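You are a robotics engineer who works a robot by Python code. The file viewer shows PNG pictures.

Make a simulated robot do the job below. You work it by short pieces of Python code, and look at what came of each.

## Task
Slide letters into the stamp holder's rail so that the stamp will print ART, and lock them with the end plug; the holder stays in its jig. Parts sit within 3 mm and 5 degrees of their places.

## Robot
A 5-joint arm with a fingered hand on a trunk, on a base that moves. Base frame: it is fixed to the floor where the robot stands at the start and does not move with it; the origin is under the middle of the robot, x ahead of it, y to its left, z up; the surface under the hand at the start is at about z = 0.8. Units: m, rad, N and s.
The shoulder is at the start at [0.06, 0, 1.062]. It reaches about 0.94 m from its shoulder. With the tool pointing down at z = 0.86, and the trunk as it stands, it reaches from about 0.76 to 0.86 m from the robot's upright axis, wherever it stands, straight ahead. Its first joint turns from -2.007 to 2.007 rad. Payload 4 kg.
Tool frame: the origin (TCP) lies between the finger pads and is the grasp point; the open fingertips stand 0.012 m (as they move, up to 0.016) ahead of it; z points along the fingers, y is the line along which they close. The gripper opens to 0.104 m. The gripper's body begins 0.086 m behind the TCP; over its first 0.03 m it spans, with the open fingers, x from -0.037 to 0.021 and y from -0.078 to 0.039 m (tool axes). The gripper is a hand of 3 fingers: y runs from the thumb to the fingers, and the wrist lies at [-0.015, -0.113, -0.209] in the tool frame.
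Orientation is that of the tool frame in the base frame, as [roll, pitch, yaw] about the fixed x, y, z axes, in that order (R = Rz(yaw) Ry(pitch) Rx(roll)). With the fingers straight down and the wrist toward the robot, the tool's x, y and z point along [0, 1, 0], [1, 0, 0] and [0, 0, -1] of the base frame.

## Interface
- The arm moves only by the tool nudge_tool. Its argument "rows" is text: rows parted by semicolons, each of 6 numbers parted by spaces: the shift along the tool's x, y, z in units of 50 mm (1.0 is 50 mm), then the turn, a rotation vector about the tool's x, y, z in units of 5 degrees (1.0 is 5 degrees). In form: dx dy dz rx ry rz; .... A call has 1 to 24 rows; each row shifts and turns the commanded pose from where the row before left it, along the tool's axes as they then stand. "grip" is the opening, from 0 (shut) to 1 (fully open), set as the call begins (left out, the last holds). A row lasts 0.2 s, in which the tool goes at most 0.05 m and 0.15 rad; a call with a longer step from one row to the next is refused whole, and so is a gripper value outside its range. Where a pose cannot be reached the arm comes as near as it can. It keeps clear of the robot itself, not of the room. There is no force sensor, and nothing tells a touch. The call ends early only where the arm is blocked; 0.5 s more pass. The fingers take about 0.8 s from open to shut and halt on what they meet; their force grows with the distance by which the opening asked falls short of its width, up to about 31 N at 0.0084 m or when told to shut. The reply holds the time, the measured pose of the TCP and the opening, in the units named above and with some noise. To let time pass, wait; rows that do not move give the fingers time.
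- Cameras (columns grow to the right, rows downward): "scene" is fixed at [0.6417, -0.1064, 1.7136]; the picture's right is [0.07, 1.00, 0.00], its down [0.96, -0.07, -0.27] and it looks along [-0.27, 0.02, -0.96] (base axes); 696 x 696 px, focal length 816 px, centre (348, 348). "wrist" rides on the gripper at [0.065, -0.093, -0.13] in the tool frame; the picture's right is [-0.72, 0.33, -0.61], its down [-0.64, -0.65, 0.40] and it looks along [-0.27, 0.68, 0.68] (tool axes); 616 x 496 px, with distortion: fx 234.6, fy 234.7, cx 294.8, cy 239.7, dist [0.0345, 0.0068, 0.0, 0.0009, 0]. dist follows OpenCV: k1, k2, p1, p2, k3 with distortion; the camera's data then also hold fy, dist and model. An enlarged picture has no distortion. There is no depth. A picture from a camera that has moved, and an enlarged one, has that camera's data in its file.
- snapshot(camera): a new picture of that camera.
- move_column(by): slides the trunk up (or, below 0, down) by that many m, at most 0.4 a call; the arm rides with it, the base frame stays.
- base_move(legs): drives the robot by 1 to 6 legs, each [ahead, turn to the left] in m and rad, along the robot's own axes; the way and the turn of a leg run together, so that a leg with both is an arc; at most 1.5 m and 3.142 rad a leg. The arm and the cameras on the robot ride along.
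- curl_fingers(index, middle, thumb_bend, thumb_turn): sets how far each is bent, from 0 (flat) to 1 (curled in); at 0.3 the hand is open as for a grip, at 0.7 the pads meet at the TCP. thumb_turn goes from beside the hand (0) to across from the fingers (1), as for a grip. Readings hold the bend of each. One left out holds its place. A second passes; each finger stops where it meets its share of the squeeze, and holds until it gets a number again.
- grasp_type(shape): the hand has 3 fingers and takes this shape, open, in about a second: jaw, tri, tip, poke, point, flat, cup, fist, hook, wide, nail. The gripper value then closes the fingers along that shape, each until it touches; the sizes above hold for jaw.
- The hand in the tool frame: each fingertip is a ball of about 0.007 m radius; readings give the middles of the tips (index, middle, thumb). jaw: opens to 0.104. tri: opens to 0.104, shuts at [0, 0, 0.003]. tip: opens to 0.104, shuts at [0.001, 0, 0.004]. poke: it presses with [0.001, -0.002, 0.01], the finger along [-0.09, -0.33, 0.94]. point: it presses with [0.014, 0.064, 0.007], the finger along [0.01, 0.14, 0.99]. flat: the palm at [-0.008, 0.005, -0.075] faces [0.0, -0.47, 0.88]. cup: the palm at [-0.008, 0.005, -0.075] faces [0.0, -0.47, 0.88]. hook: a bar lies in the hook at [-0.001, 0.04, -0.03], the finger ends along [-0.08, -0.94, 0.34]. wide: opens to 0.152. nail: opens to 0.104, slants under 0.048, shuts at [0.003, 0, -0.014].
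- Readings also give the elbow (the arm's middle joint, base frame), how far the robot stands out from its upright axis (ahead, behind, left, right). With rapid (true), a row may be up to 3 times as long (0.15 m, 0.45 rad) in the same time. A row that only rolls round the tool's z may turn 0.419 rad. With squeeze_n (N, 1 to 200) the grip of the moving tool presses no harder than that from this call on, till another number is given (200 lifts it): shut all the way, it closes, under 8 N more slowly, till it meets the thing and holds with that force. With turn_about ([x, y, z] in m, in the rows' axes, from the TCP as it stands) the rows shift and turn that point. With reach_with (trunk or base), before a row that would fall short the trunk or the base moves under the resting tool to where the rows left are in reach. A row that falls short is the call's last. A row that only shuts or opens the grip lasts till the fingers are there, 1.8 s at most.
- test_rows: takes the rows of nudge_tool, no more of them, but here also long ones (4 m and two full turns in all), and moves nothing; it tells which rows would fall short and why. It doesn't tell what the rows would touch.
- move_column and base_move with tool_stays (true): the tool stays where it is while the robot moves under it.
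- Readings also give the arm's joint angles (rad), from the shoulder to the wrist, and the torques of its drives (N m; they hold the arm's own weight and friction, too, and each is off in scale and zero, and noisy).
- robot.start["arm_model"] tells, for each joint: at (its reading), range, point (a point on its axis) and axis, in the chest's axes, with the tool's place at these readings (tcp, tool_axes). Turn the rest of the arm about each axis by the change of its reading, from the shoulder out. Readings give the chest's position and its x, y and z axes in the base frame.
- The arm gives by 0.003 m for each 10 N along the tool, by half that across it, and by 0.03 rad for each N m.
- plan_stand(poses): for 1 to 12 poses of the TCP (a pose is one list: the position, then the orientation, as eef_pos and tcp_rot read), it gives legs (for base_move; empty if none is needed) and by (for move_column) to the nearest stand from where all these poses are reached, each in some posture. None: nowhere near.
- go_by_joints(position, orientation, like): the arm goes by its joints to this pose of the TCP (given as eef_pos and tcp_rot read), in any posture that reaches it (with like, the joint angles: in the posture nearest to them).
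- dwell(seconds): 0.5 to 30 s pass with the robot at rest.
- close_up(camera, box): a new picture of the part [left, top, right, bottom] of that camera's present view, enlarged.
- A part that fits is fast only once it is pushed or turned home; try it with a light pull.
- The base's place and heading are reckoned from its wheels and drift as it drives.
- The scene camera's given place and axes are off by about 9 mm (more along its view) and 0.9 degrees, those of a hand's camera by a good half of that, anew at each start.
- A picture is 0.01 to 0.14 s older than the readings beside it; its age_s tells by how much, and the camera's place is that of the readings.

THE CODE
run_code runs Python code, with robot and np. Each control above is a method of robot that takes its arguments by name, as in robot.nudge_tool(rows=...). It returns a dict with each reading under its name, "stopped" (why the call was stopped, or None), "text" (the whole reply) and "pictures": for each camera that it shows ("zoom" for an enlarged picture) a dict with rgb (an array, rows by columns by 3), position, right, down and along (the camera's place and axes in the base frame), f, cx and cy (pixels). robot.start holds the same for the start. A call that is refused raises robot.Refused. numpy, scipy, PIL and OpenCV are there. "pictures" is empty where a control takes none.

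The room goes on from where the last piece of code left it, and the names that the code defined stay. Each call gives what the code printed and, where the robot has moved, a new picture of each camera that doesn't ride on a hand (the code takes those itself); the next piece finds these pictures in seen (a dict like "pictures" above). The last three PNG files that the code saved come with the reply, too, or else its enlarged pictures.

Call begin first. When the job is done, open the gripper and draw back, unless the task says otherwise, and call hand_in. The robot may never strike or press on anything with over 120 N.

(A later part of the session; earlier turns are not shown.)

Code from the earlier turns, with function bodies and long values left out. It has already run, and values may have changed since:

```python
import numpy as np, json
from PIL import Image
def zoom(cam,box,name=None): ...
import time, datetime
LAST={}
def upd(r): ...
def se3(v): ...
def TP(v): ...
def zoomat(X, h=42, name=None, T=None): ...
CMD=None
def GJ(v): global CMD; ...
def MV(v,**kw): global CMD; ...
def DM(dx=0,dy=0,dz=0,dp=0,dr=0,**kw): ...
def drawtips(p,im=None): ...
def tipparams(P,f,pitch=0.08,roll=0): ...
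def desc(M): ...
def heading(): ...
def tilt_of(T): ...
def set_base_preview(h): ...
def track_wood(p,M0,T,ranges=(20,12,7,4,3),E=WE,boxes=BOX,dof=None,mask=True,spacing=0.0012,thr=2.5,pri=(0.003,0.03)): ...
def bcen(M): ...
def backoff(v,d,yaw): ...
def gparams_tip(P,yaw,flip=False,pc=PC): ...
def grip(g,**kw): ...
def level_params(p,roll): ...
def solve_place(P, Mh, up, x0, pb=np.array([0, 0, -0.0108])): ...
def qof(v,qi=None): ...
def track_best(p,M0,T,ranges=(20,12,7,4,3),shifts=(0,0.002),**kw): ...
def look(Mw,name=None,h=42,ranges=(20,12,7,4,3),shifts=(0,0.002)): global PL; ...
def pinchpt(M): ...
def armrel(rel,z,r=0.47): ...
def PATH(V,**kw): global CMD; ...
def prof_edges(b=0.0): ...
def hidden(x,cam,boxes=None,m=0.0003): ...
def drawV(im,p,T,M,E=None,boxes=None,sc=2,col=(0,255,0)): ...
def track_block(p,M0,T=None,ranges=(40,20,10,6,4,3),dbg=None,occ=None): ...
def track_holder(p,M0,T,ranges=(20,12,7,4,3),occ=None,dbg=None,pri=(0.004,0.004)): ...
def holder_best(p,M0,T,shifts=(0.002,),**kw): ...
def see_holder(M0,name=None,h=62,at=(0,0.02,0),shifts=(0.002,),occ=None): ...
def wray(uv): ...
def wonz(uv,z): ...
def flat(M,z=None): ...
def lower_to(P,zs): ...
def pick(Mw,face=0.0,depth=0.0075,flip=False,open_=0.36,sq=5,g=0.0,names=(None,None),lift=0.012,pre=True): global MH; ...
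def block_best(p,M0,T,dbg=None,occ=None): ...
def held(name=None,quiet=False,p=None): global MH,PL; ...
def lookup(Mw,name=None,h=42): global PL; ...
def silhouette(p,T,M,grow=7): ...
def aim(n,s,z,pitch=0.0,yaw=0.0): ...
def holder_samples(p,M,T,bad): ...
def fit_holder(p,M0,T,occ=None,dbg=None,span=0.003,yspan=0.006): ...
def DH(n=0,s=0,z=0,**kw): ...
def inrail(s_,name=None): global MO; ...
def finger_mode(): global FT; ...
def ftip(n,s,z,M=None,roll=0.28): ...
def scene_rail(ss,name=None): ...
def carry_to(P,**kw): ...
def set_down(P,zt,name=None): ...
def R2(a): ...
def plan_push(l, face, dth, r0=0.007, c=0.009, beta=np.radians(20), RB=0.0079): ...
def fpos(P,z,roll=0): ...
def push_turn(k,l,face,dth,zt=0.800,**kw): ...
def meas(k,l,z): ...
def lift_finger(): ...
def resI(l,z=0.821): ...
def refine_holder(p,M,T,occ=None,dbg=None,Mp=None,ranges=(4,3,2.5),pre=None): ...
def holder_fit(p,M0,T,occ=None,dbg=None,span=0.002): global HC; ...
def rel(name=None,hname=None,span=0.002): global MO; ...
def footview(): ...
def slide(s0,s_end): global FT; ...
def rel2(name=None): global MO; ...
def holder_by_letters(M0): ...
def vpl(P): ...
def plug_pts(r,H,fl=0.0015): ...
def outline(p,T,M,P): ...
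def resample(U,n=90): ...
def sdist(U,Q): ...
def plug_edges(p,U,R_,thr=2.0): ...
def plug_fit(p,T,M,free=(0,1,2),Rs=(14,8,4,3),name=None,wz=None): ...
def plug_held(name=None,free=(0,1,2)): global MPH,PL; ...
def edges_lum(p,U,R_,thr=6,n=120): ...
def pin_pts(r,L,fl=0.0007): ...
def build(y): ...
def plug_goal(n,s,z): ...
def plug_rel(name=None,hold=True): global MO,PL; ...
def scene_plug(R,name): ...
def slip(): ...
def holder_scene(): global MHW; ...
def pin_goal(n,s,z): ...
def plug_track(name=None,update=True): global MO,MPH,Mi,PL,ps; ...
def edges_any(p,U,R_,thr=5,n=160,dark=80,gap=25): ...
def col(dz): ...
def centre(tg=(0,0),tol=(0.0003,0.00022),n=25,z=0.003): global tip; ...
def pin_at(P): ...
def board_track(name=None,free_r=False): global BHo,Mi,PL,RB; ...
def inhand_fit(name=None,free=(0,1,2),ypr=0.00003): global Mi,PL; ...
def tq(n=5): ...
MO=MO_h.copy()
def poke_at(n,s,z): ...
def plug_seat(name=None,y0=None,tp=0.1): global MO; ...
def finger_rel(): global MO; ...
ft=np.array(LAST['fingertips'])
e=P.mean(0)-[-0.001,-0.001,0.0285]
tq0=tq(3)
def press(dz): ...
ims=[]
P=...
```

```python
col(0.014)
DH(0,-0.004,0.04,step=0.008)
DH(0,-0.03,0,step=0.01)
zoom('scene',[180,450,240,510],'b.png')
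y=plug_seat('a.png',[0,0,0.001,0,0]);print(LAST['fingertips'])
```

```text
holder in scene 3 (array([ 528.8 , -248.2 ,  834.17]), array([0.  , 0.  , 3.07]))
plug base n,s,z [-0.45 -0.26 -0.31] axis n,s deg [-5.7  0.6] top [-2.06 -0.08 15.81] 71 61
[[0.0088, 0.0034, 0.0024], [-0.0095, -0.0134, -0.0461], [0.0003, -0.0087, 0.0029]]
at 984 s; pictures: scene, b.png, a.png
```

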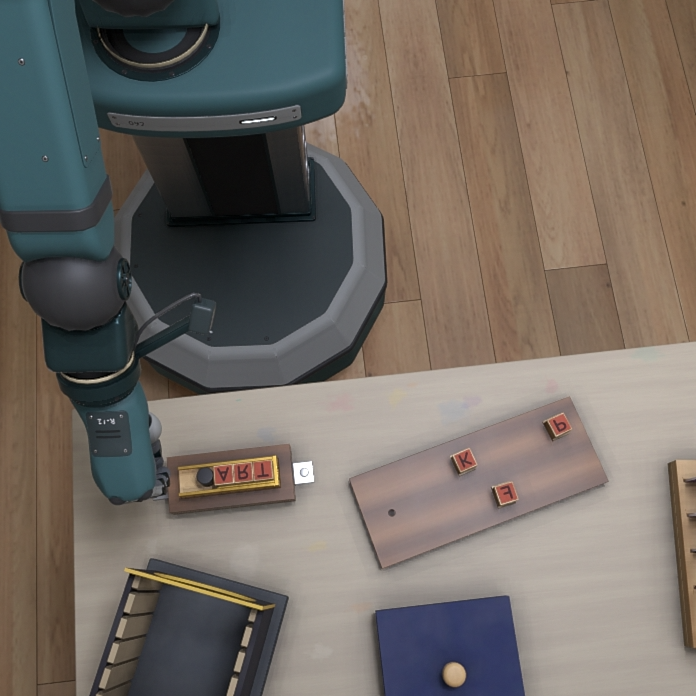

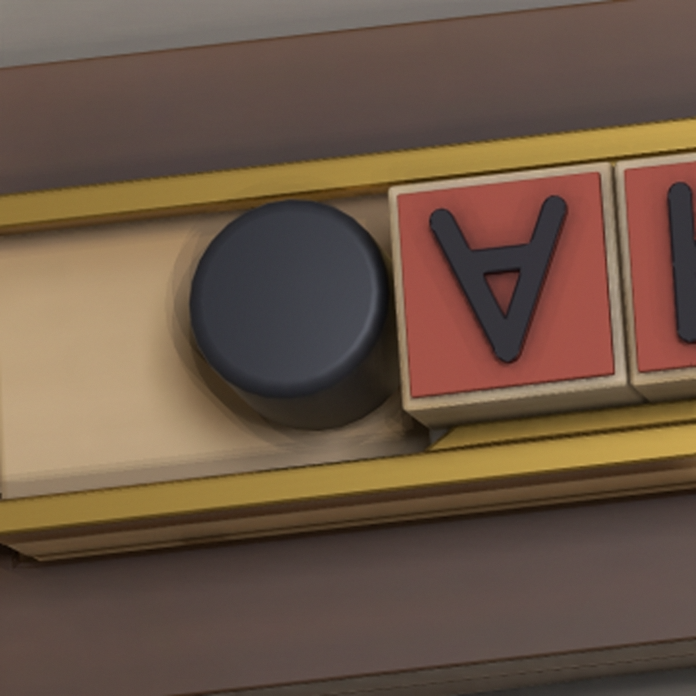

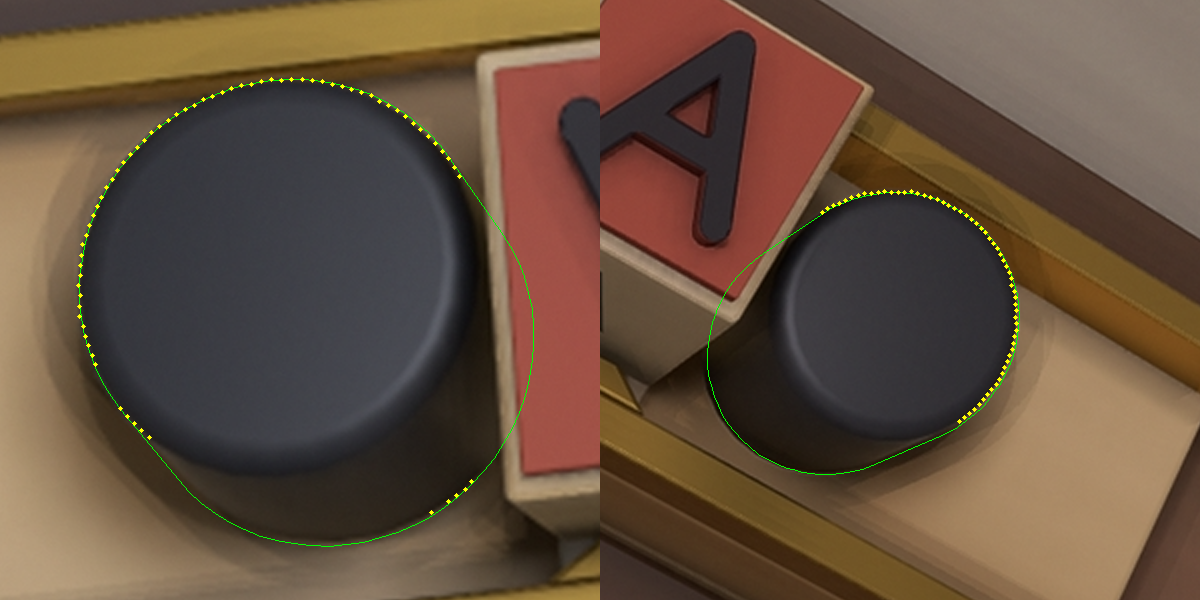

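```python
upd(robot.curl_fingers(index=0.5,middle=0.93,thumb_bend=0.68,thumb_turn=1.0));upd(robot.dwell(seconds=1.5));ft=np.array(LAST['fingertips']);print(ft,LAST['bend']);FT=ft[2]
MV(poke_at(0.0005,-0.001,0.06),step=0.01);GJ(poke_at(0.0005,-0.001,0.05))
MV(poke_at(0.0005,-0.001,0.031),step=0.005);P=finger_rel();e=P[1]-[0.0008,-0.001,0.028]
DH(*(-e),step=0.001);P=finger_rel();tq0=tq(3);print(tq0);ims=[]
for i in range(4):
    P,F=press(0.002)
    if F.mean()>12 or np.abs(P[1][:2]).max()>0.006: break
while len(ims)<4: ims.append(ims[-1]*0)
Image.fromarray(np.vstack([np.hstack(ims[:2]),np.hstack(ims[2:4])])).save('a.png')
```

```text
[[ 0.0064  0.0327  0.004 ]
 [-0.0095 -0.0134 -0.0461]
 [-0.0004 -0.0106  0.0031]] [0.5, 0.93, 0.68, 1.0]
balls in holder [[44.5, 4.4, 29.6], [1.0, -1.4, 30.5]] tcp [11.6 -1.2 33.6]
balls in holder [[44.4, 4.5, 26.1], [1.0, -1.3, 27.0]] tcp [11.6 -1.2 30.1]
[-12.88  -5.82  -1.23]
balls in holder [[44.4, 4.5, 24.2], [1.0, -1.3, 25.1]] tcp [11.6 -1.1 28.2]
   F [-0.4 -0.4  0.5]
balls in holder [[43.7, 4.8, 22.1], [0.6, -0.1, 22.7]] tcp [10.9 -0.8 26.1]
   F [-0.3 -1.   0.2]
balls in holder [[51.0, 6.3, 22.2], [10.2, 0.6, 22.9]] tcp [18.2  0.5 26.2]
   F [ 7.1 10.  17.1]
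at 999 s; pictures: scene, a.png
```

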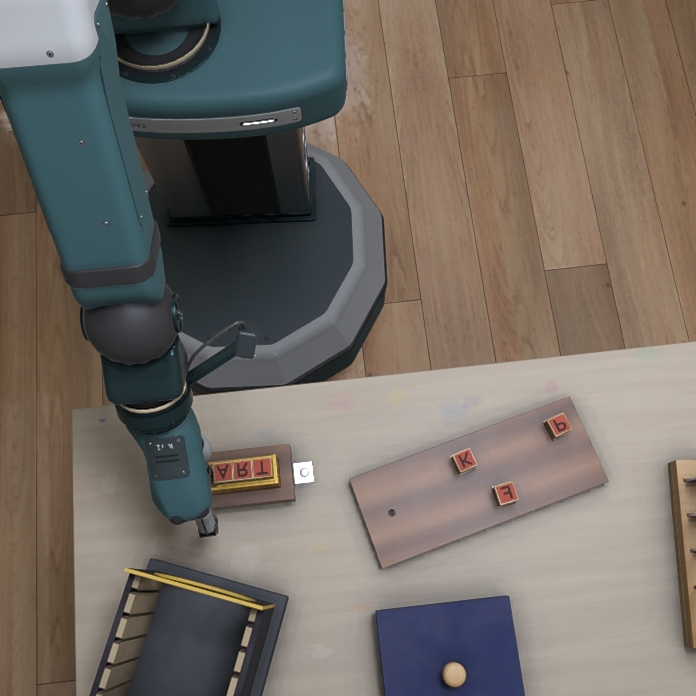

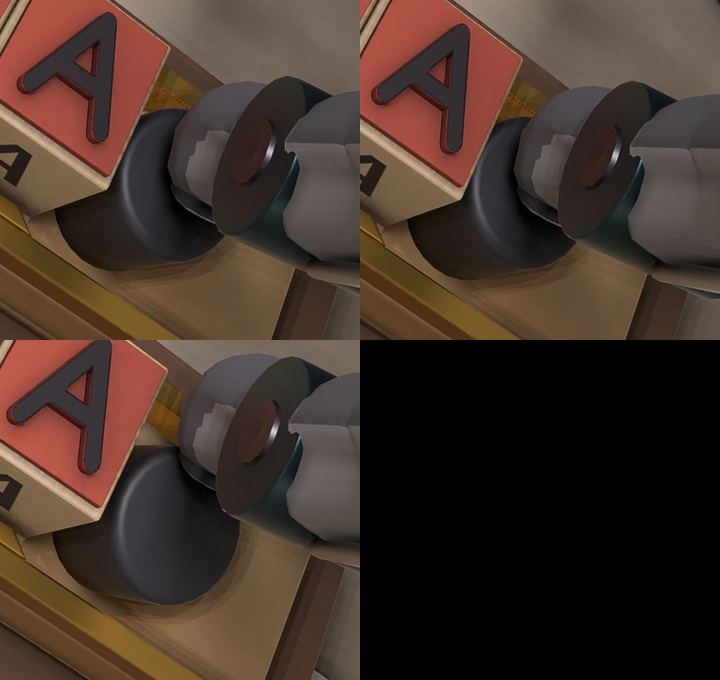

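```python
col(0.014)
DH(0,-0.004,0.04,step=0.008)
DH(-0.01,-0.03,0,step=0.01)
zoom('scene',[180,450,240,510],'b.png')
y=plug_seat('a.png',[0,0,0.0005,0,0]);print(LAST['fingertips'],LAST['trunk travel left (down, up)'])
```

```text
holder in scene 3 (array([ 528.75, -248.59,  834.17]), array([0.  , 0.  , 3.27]))
plug base n,s,z [-0.5  -0.34  0.11] axis n,s deg [-8.9  0.8] top [-3.01 -0.1  16.12] 66 66
[[0.0064, 0.0327, 0.004], [-0.0095, -0.0134, -0.0461], [-0.0039, -0.0198, 0.005]] [-0.578, 0.412]
at 1003 s; pictures: scene, b.png, a.png
```

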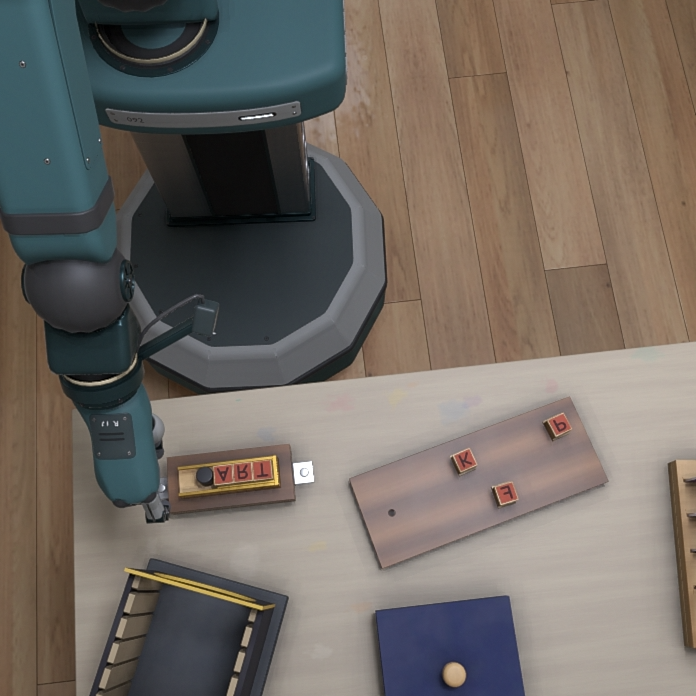

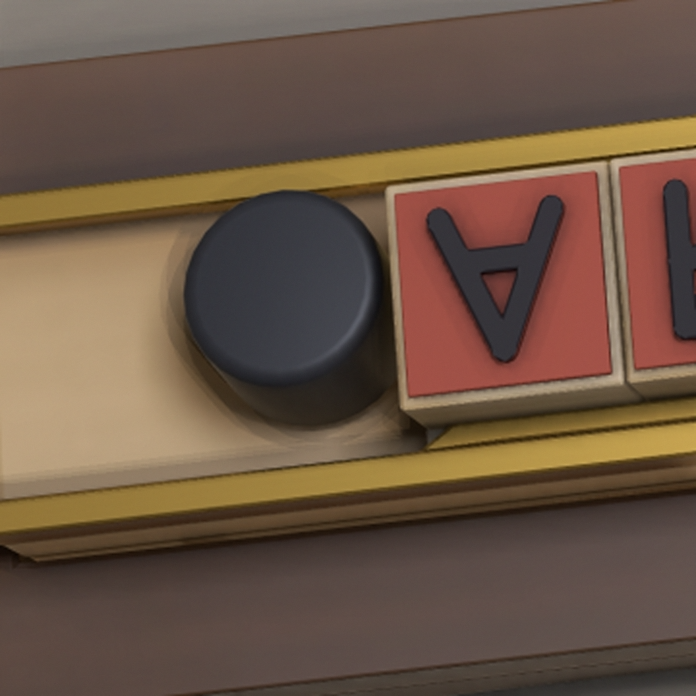

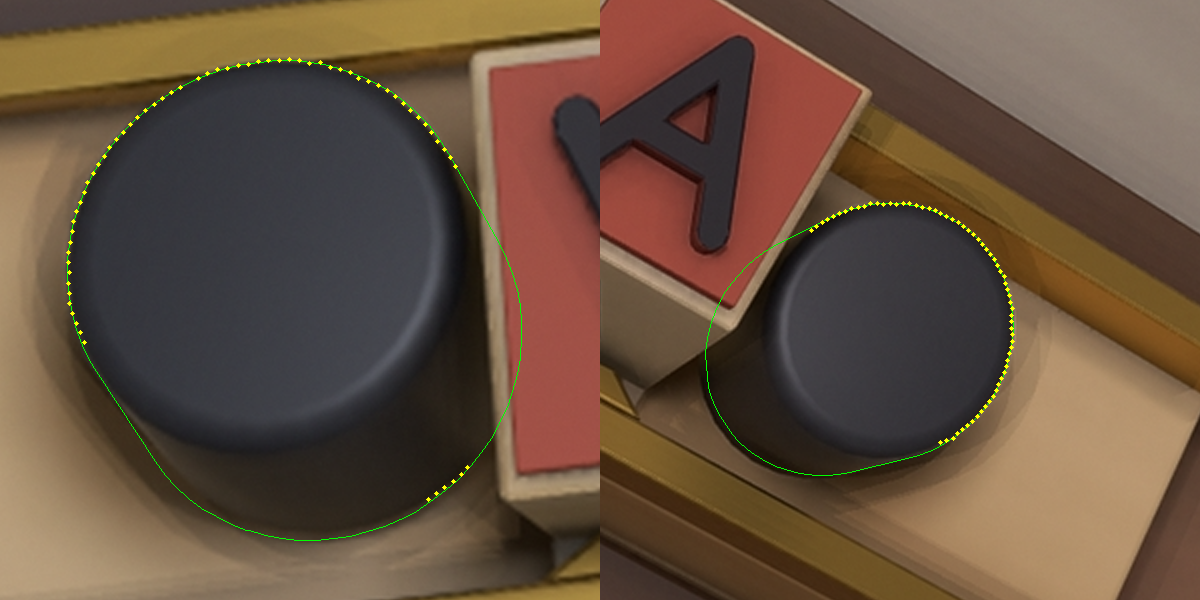

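```python
upd(robot.grasp_type(shape='tip'));grip(0.42,squeeze_n=200);upd(robot.dwell(seconds=1));ft=np.array(LAST['fingertips']);print(ft);FT=ft[2]
MV(poke_at(-0.025,-0.0003,0.06),step=0.01);GJ(poke_at(-0.025,-0.0003,0.05))
MV(poke_at(-0.025,-0.0003,0.024),step=0.005);P=finger_rel();e=P[1]-[-0.0235,-0.0003,0.0138]
DH(*(-e),step=0.003);P=finger_rel();tq0=tq(3);print(tq0)
yp=plug_seat('a.png',y)
```

```text
grip 0.0419 [[0.0006, 0.0295, 0.0044], [-0.0086, -0.0035, -0.047], [-0.0002, -0.0295, 0.0024]] [0.52, 0.93, 0.54, 1.0]
[[ 0.0006  0.0295  0.0044]
 [-0.0086 -0.0035 -0.047 ]
 [-0.0002 -0.0295  0.0024]]
balls in holder [[35.1, -1.4, 21.2], [-23.9, -0.4, 23.2]] tcp [ 5.6 -1.1 25.6]
balls in holder [[34.6, -1.5, 11.5], [-24.4, -0.6, 13.6]] tcp [ 5.1 -1.3 15.9]
[-13.16  -5.38  -1.18]
holder in scene 3 (array([ 528.75, -248.59,  834.17]), array([0.  , 0.  , 3.26]))
plug base n,s,z [-0.26 -0.26 -0.04] axis n,s deg [-9.6  0.3] top [-2.99 -0.18 15.93] 17 63
at 1014 s; pictures: scene, a.png
```

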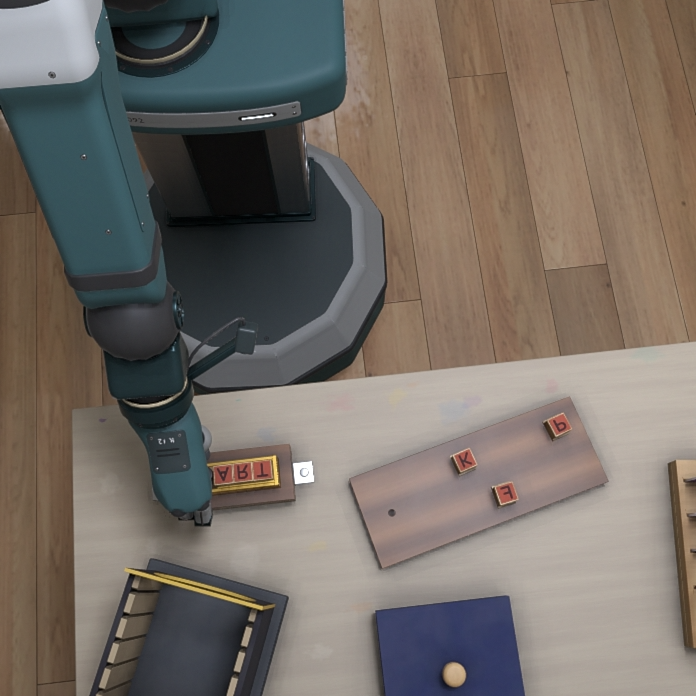

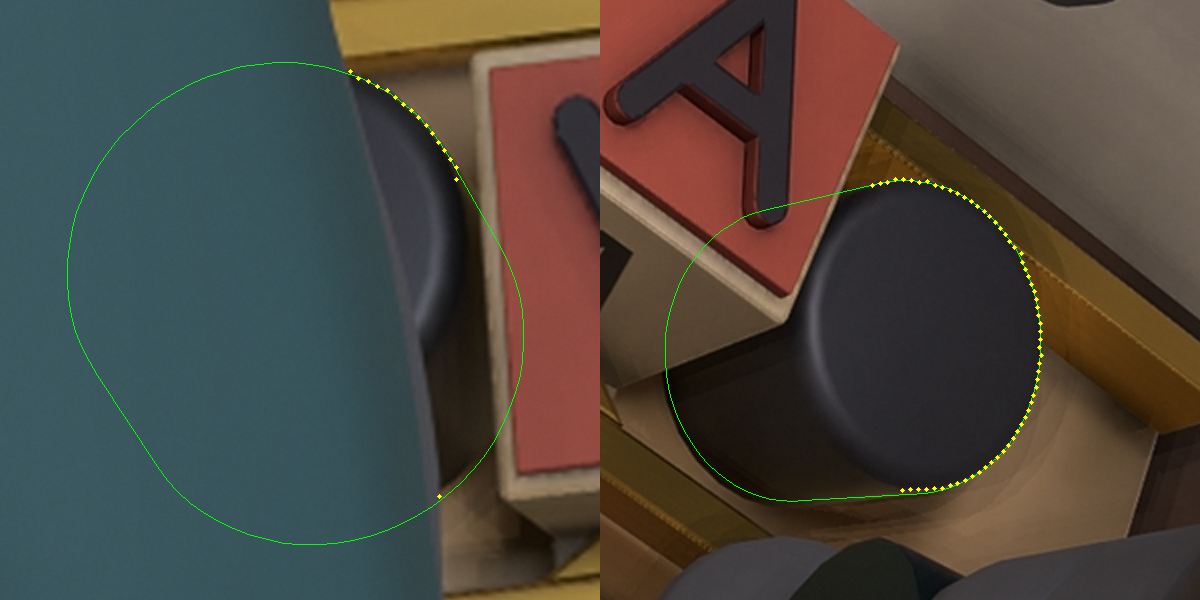

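```python
for i in range(7):
    DH(0.0015 if i else 0.003,0,0,step=0.0008);P=finger_rel();t=np.array(LAST['joint torques'][1::2]);print('  dtq',np.round(t-tq0,2))
    yp=plug_seat('a.png',yp);M=se3(np.r_[yp,0]);top=(M@[0,0,0.0162,1])[:3]
    if top[0]>-0.0003 or abs(t[2]-tq0[2])>1.5: break
```

```text
balls in holder [[37.2, -1.6, 12.3], [-21.8, -0.6, 14.4]] tcp [ 7.7 -1.3 16.7]
  dtq [-0.49  0.01  0.02]
holder in scene 3 (array([ 528.75, -248.59,  834.17]), array([0.  , 0.  , 3.27]))
plug base n,s,z [-0.34 -0.28 -0.01] axis n,s deg [-9.4  0.4] top [-2.99 -0.17 15.97] 21 60
balls in holder [[38.6, -1.5, 11.9], [-20.4, -0.6, 14.0]] tcp [ 9.1 -1.3 16.4]
  dtq [-0.03 -0.48 -0.05]
holder in scene 3 (array([ 528.75, -248.59,  834.17]), array([0.  , 0.  , 3.27]))
plug base n,s,z [-0.24 -0.2   0.01] axis n,s deg [-9.9  0. ] top [-3.02 -0.2  15.97] 18 58
balls in holder [[40.7, -1.7, 11.6], [-18.3, -0.7, 13.7]] tcp [11.2 -1.4 16.1]
  dtq [ 0.03  0.15 -0.08]
holder in scene 3 (array([ 528.76, -248.59,  834.17]), array([0.  , 0.  , 3.26]))
plug base n,s,z [-0.21 -0.2  -0.  ] axis n,s deg [-9.6 -0.2] top [-2.91 -0.24 15.97] 20 53
balls in holder [[41.5, -1.7, 11.6], [-17.5, -0.8, 13.7]] tcp [12.  -1.4 16. ]
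  dtq [-0.2  -0.4  -0.09]
holder in scene 3 (array([ 528.79, -248.59,  834.17]), array([0.  , 0.  , 3.27]))
plug base n,s,z [-0.25 -0.23 -0.02] axis n,s deg [-7.9 -0.4] top [-2.49 -0.34 16.03] 19 53
balls in holder [[42.0, -2.5, 11.6], [-16.9, -1.3, 13.6]] tcp [12.5 -2.1 16. ]
  dtq [ 0.12 -0.78 -0.1 ]
holder in scene 3 (array([ 529.01, -248.58,  834.17]), array([0.  , 0.  , 3.43]))
plug base n,s,z [-0.19 -0.27 -0.01] axis n,s deg [-6.2 -0.6] top [-1.94 -0.44 16.1 ] 19 53
balls in holder [[43.0, -2.7, 12.4], [-16.0, -1.1, 14.7]] tcp [13.5 -2.3 16.8]
  dtq [-0.31 -0.8  -0.23]
holder in scene 3 (array([ 530.2 , -248.52,  834.17]), array([0. , 0. , 3.2]))
plug base n,s,z [-0.13 -0.3  -0.01] axis n,s deg [-4.2 -0.9] top [-1.32 -0.54 16.14] 16 54
balls in holder [[44.2, -1.4, 12.5], [-15.6, -1.1, 13.9]] tcp [14.7 -1.4 16.8]
  dtq [ 0.   -0.68 -0.19]
holder in scene 3 (array([ 529.63, -248.32,  834.17]), array([0.  , 0.  , 2.97]))
plug base n,s,z [ 0.07 -0.19 -0.09] axis n,s deg [-1.4 -0.1] top [-0.34 -0.22 16.1 ] 12 48
at 1023 s; pictures: scene, a.png
```

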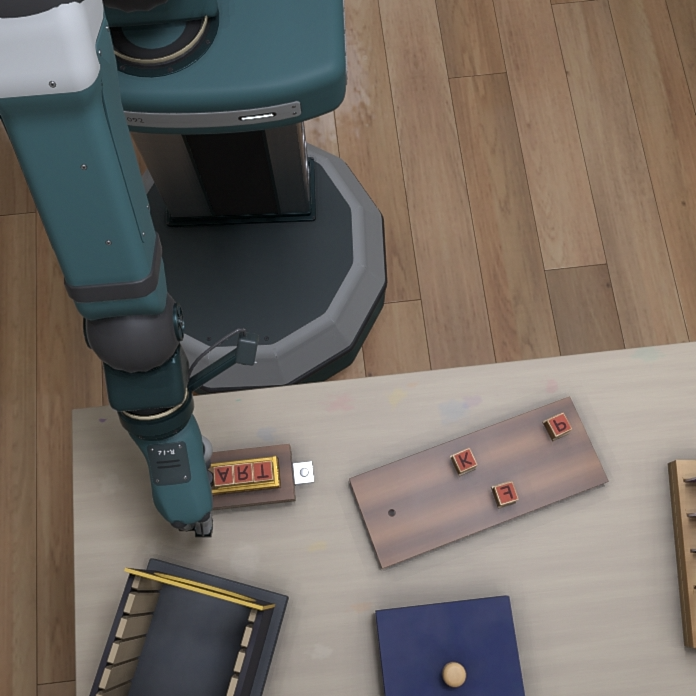

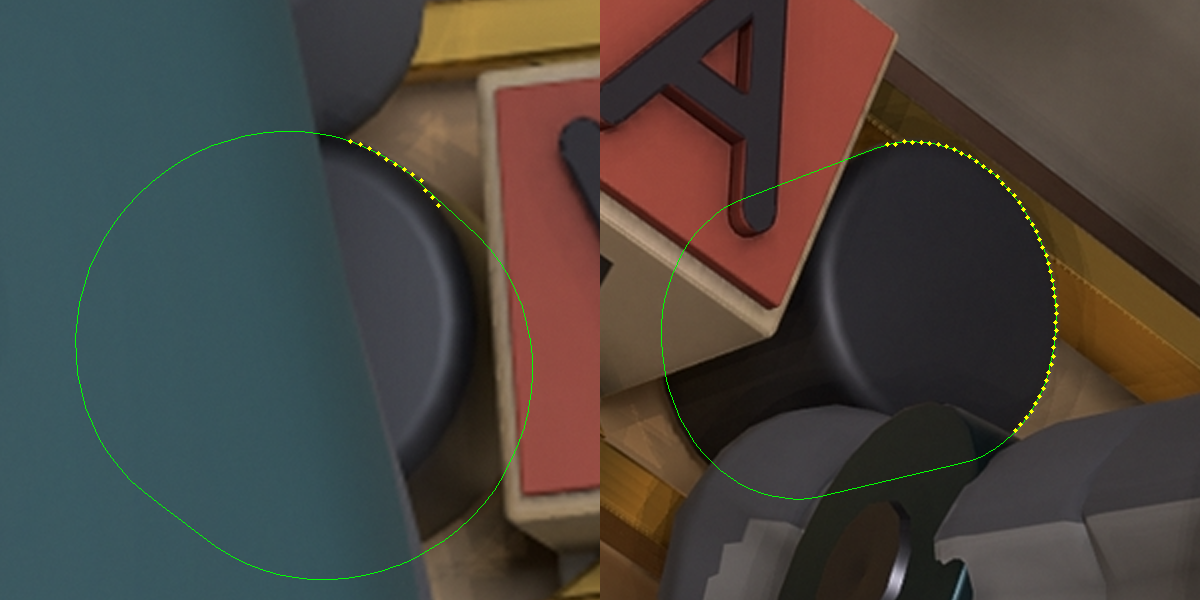

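```python
DH(-0.008,0,0,step=0.001)
yp=plug_seat('c.png',yp)
DH(0,-0.002,0.05,step=0.008)
DH(0.0,-0.03,0,step=0.01)
zoom('scene',[180,450,240,510],'b.png')
yp=plug_seat('a.png',yp)
```

```text
holder in scene 3 (array([ 529.1 , -248.34,  834.17]), array([0.  , 0.  , 3.04]))
plug base n,s,z [ 0.06 -0.22 -0.07] axis n,s deg [0.4 0.2] top [ 0.17 -0.16 16.13] 12 56
holder in scene 3 (array([ 529.11, -248.34,  834.17]), array([0.  , 0.  , 3.05]))
plug base n,s,z [ 0.04 -0.09  0.11] axis n,s deg [ 0.3 -0.2] top [ 0.11 -0.16 16.31] 63 63
at 1027 s; pictures: scene, c.png, b.png, a.png
```

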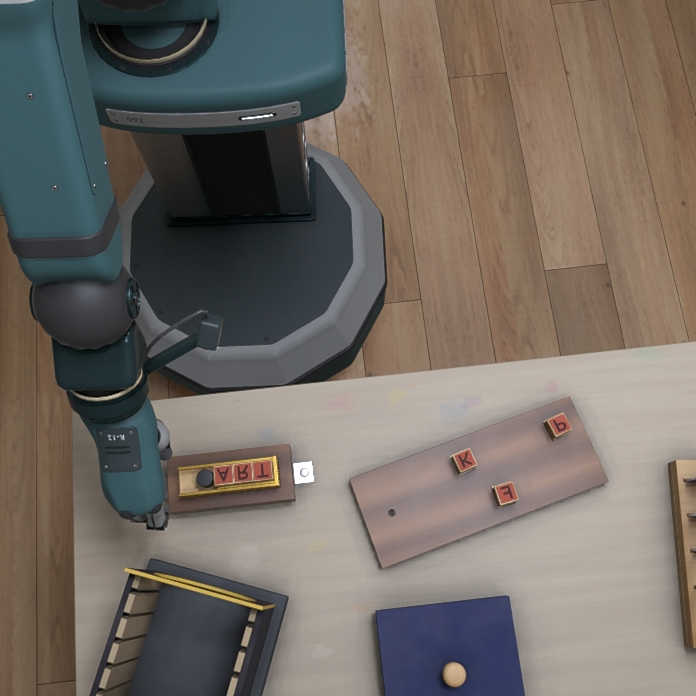

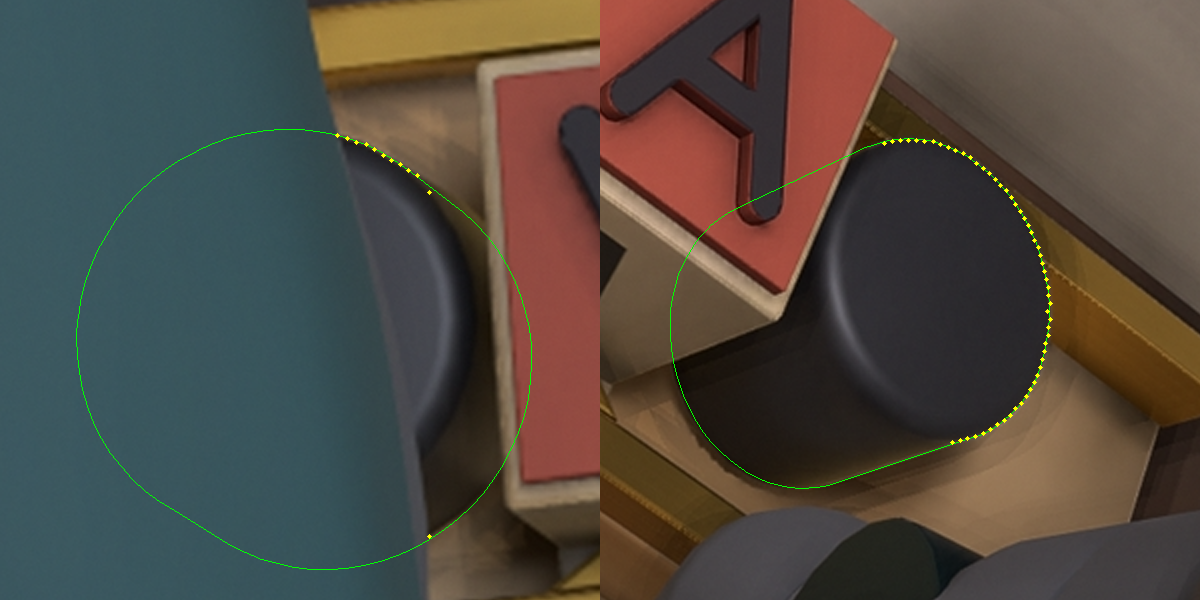

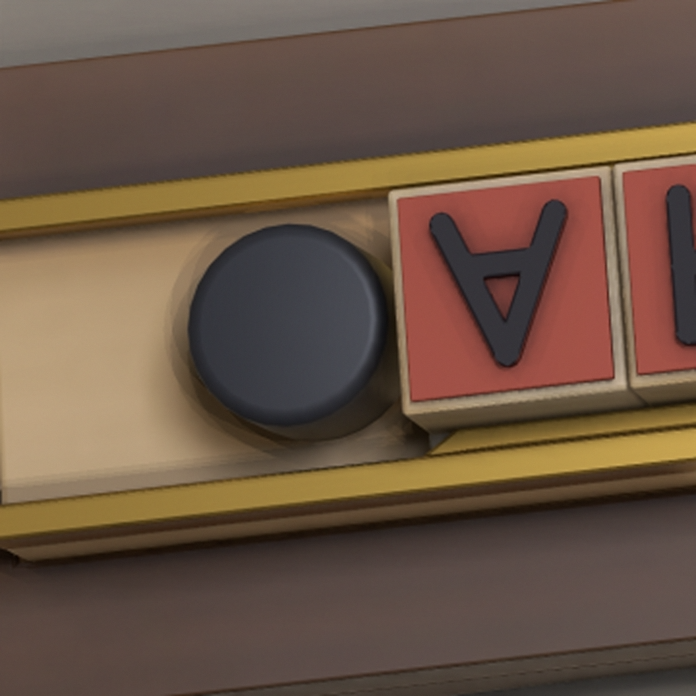

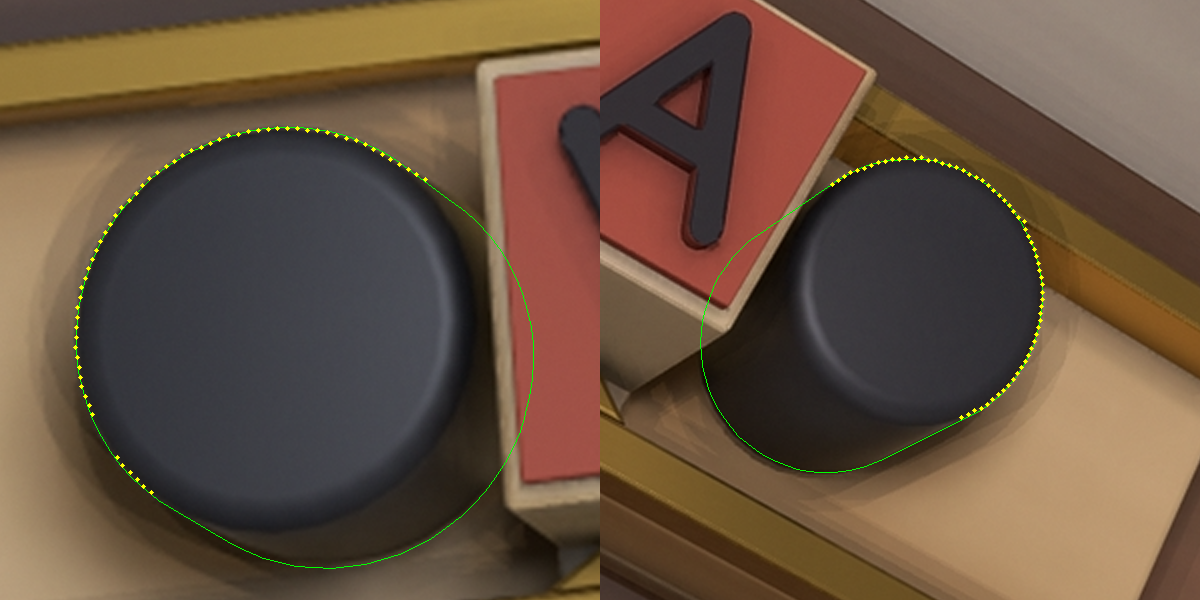

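```python
grip(0.30);upd(robot.dwell(seconds=0.5));FT=np.array([0.0002,-0.001,0.0037])
def pinch_at(n,s,z): return tipparams((MO@[n,s,z,1])[:3],FT,-0.09,0.0)
MV(pinch_at(0,-0.0003,0.06),step=0.01);GJ(pinch_at(0,-0.0003,0.05))
MV(pinch_at(0,-0.0003,0.026),step=0.005)
def mid_rel():
    finger_rel();return (np.linalg.inv(MO)@TP(CMD)@np.r_[FT,1])[:3]
m=mid_rel();DH(*([0,-0.0003,0.0145]-m),step=0.003)
for i in range(5):
    m=mid_rel();e=m-[0,-0.0002,0.0143];print(np.round(m*1000,2))
    if np.abs(e).max()<0.0006: break
    DH(*(-0.7*e))
assert np.abs(e).max()<0.0012
tq0=tq(2)
grip(0.145,squeeze_n=10);print('pinched',tq(2)-tq0);yp=plug_seat('a.png',yp)
for i in range(2):
    col(0.001);print('pull',np.round(tq(2)-tq0,2));mid_rel();yp=plug_seat('b.png',yp);print(desc(MO))
col(-0.002);grip(0.32)
DH(0,-0.002,0.05,step=0.006)
DH(0.0,-0.03,0,step=0.01)
yp=plug_seat('c.png',yp)
```

```text
grip 0.03 [[0.0002, 0.0218, 0.0043], [-0.0086, -0.0035, -0.047], [-0.0004, -0.0236, 0.0027]] [0.58, 0.93, 0.58, 1.0]
balls in holder [[25.0, -1.1, 27.2], [-20.3, -0.7, 24.7]] tcp [ 3.  -0.8 29.5]
balls in holder [[21.7, -0.7, 16.7], [-23.6, -0.4, 14.2]] tcp [-0.4 -0.4 19. ]
[-1.02 -0.23 15.26]
balls in holder [[22.5, -0.8, 15.6], [-22.9, -0.5, 13.1]] tcp [ 0.4 -0.6 17.9]
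[-0.28 -0.35 14.13]
grip 0.0168 [[0.0011, 0.0132, 0.0026], [-0.0094, -0.0026, -0.054], [0.0004, -0.0146, 0.0025]] [0.65, 0.97, 0.64, 1.0]
pinched [ 0.    0.   -0.02]
holder in scene 3 (array([ 529.07, -248.19,  834.17]), array([0. , 0. , 3.1]))
plug base n,s,z [ 0.22 -0.24 -0.39] axis n,s deg [ 1.4 -0.4] top [ 0.61 -0.35 15.8 ] 2 21
pull [-0.72 -0.53 -0.14]
balls in holder [[16.0, -0.5, 16.0], [-14.1, -0.5, 13.4]] tcp [ 0.2 -0.7 18.5]
holder in scene 3 (array([ 529.11, -248.19,  834.17]), array([0.  , 0.  , 3.12]))
plug base n,s,z [ 0.18 -0.19 -0.46] axis n,s deg [ 2.9 -1.1] top [ 0.99 -0.51 15.72] 2 24
(array([ 533.23, -247.36,  835.03]), array([-0.05,  0.01,  3.33]))
pull [-0.56 -0.01  0.02]
balls in holder [[14.9, -0.8, 17.5], [-16.1, -0.5, 15.1]] tcp [ 0.1 -0.5 19.5]
holder in scene 3 (array([ 529.1 , -248.3 ,  834.17]), array([0.  , 0.  , 3.13]))
plug base n,s,z [ 0.14 -0.17 -0.15] axis n,s deg [ 0.2 -0.1] top [ 0.2  -0.18 16.05] 3 27
(array([ 533.29, -247.49,  835.06]), array([-0.04, -0.01,  3.21]))
grip 0.0311 [[0.0, 0.0242, 0.0043], [-0.008, -0.0032, -0.0473], [-0.0003, -0.0255, 0.0031]] [0.57, 0.93, 0.58, 1.0]
holder in scene 3 (array([ 529.08, -248.3 ,  834.17]), array([0.  , 0.  , 3.12]))
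plug base n,s,z [ 0.05 -0.09  0.03] axis n,s deg [-0.4 -0.1] top [-0.05 -0.1  16.23] 63 61
at 1050 s; pictures: scene, a.png, b.png, c.png
```

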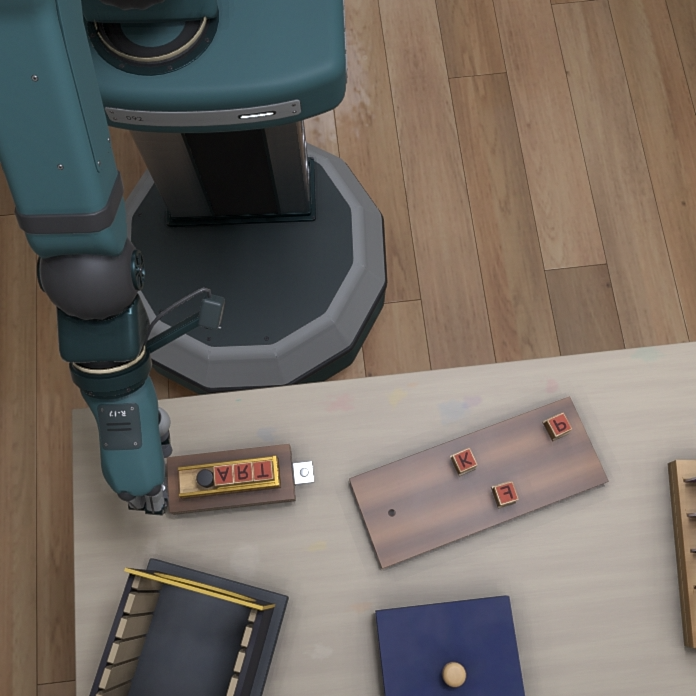

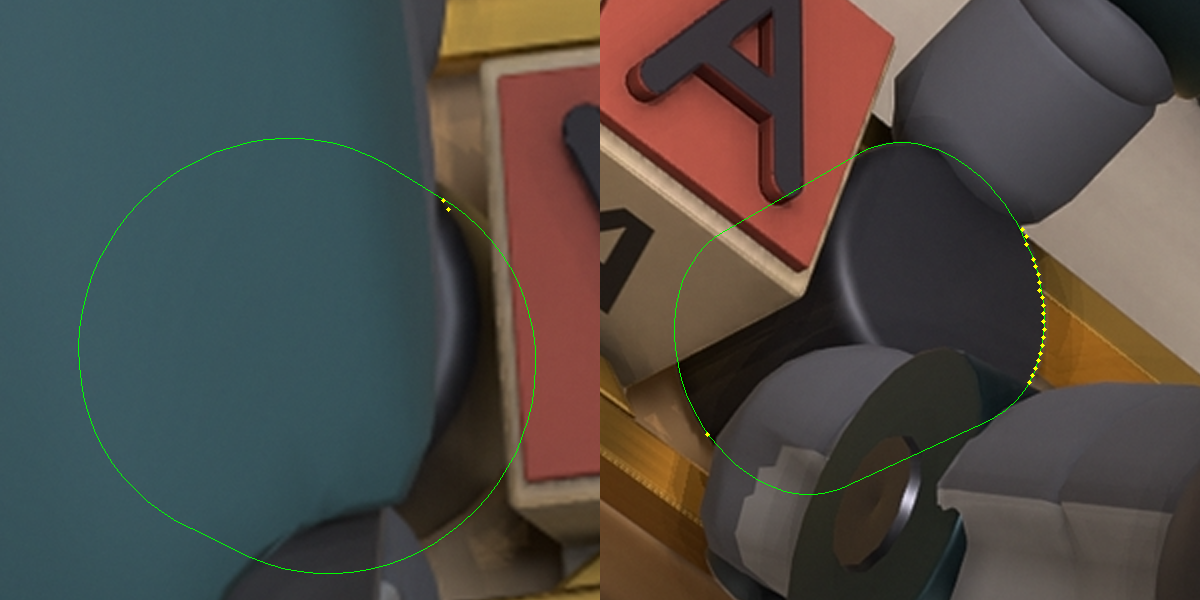

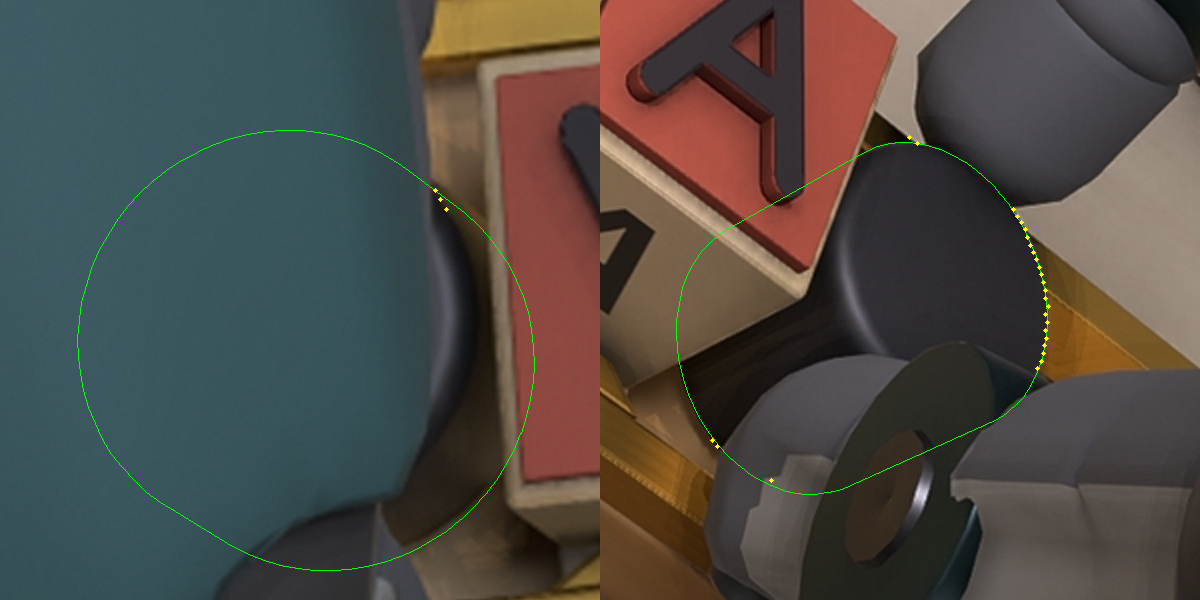

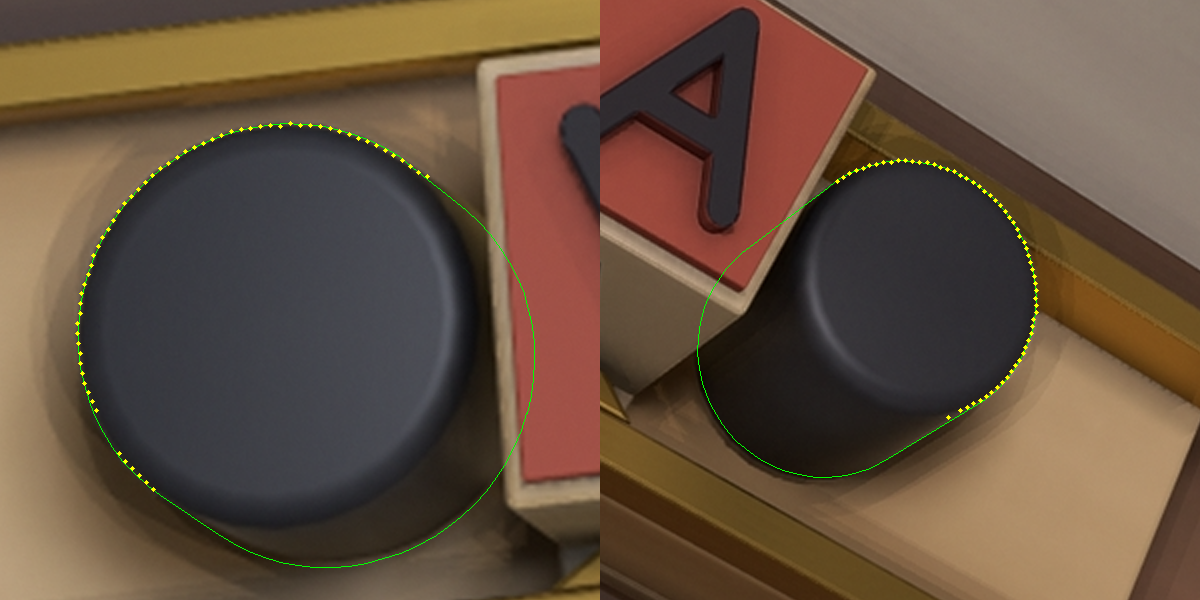

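```python
DM(dz=0.08,step=0.02)
MV(np.array([0.44,-0.33,1.03,0,0]),step=0.02)
grip(1.0,squeeze_n=200);upd(robot.dwell(seconds=3))
holder_scene()
print(scene_rail([0.0202,0.0402,0.0602],'a.png'))
pz=zoom('scene',[140,395,326,581],'b.png')
im=Image.open('a.png').transpose(Image.FLIP_TOP_BOTTOM);im.save('c.png')
print(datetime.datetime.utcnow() if hasattr(datetime,'datetime') else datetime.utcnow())
```

```text
grip 0.104 [[0.0, 0.0586, 0.0012], [-0.008, -0.0032, -0.0473], [-0.0002, -0.0587, 0.0019]] [0.3, 0.93, 0.33, 0.97]
holder in scene 3 (array([ 529.08, -248.3 ,  834.17]), array([0.  , 0.  , 3.12]))
  letter n,s [-0.07 20.09] yaw 0.26 0.06
  letter n,s [-0.1  40.14] yaw 0.26 0.08
  letter n,s [ 0.14 60.25] yaw 0.19 0.05
[np.float64(0.02008682919910809), np.float64(0.04014063991095393), np.float64(0.060251666853296915)]
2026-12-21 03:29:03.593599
at 1058 s; pictures: scene, a.png, b.png, c.png
```

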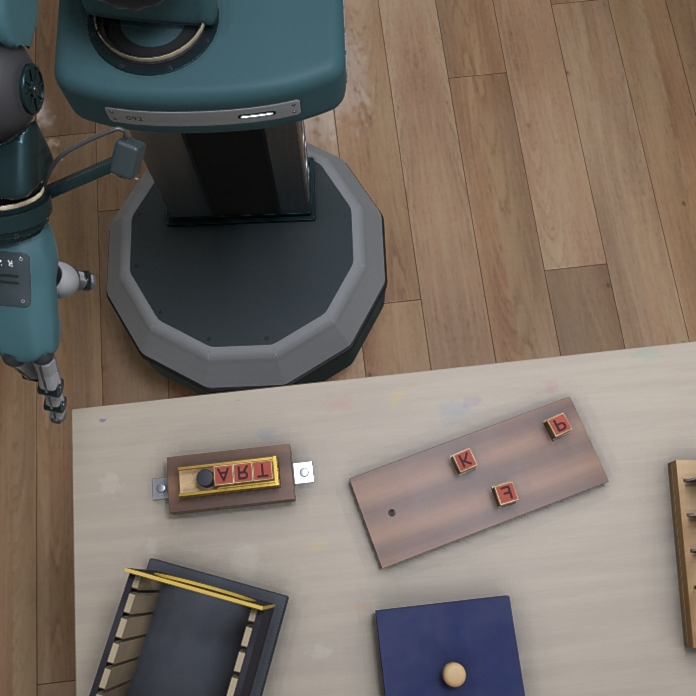

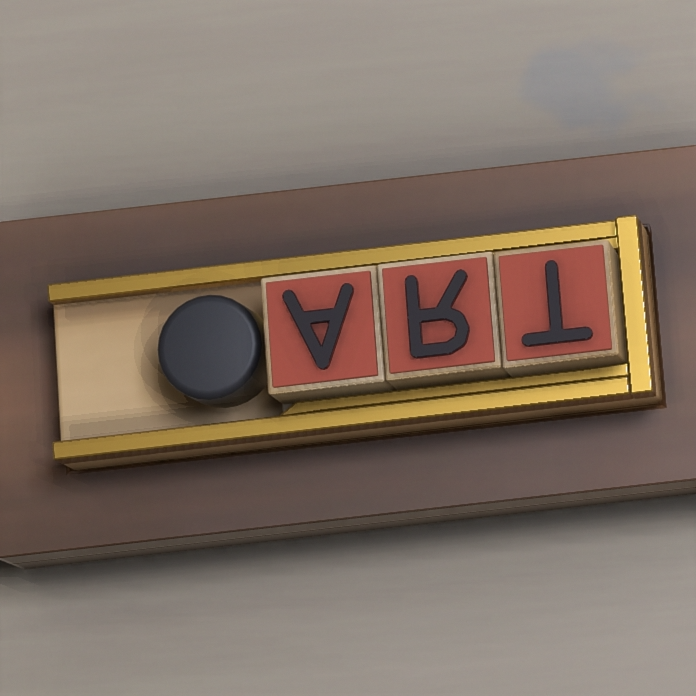

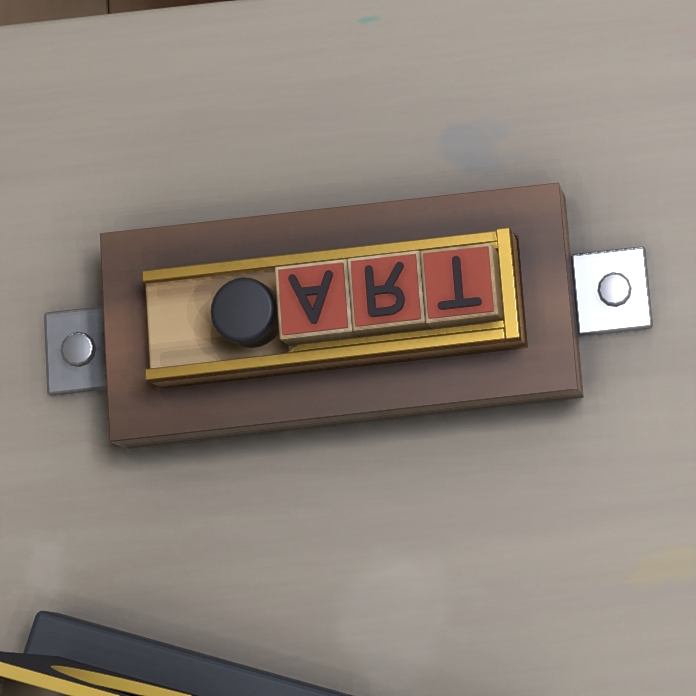

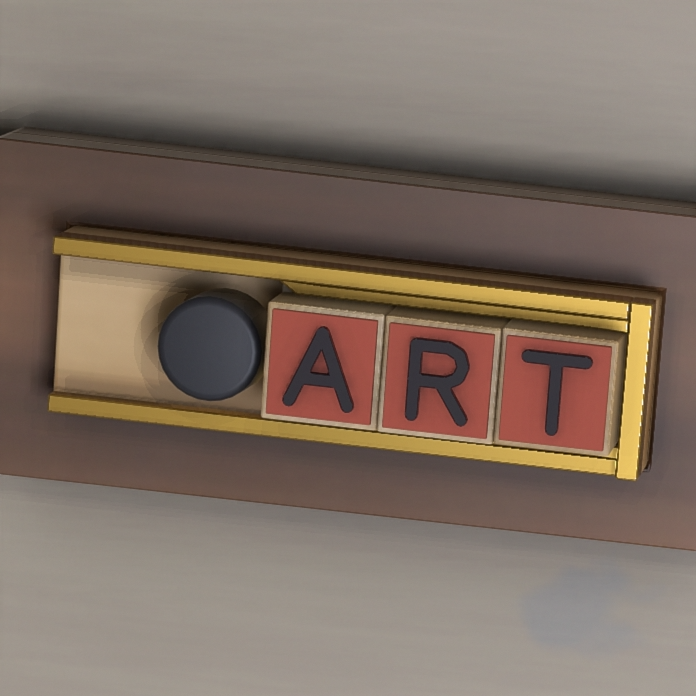

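Request:
hand_in()

```text
Handed in.
```

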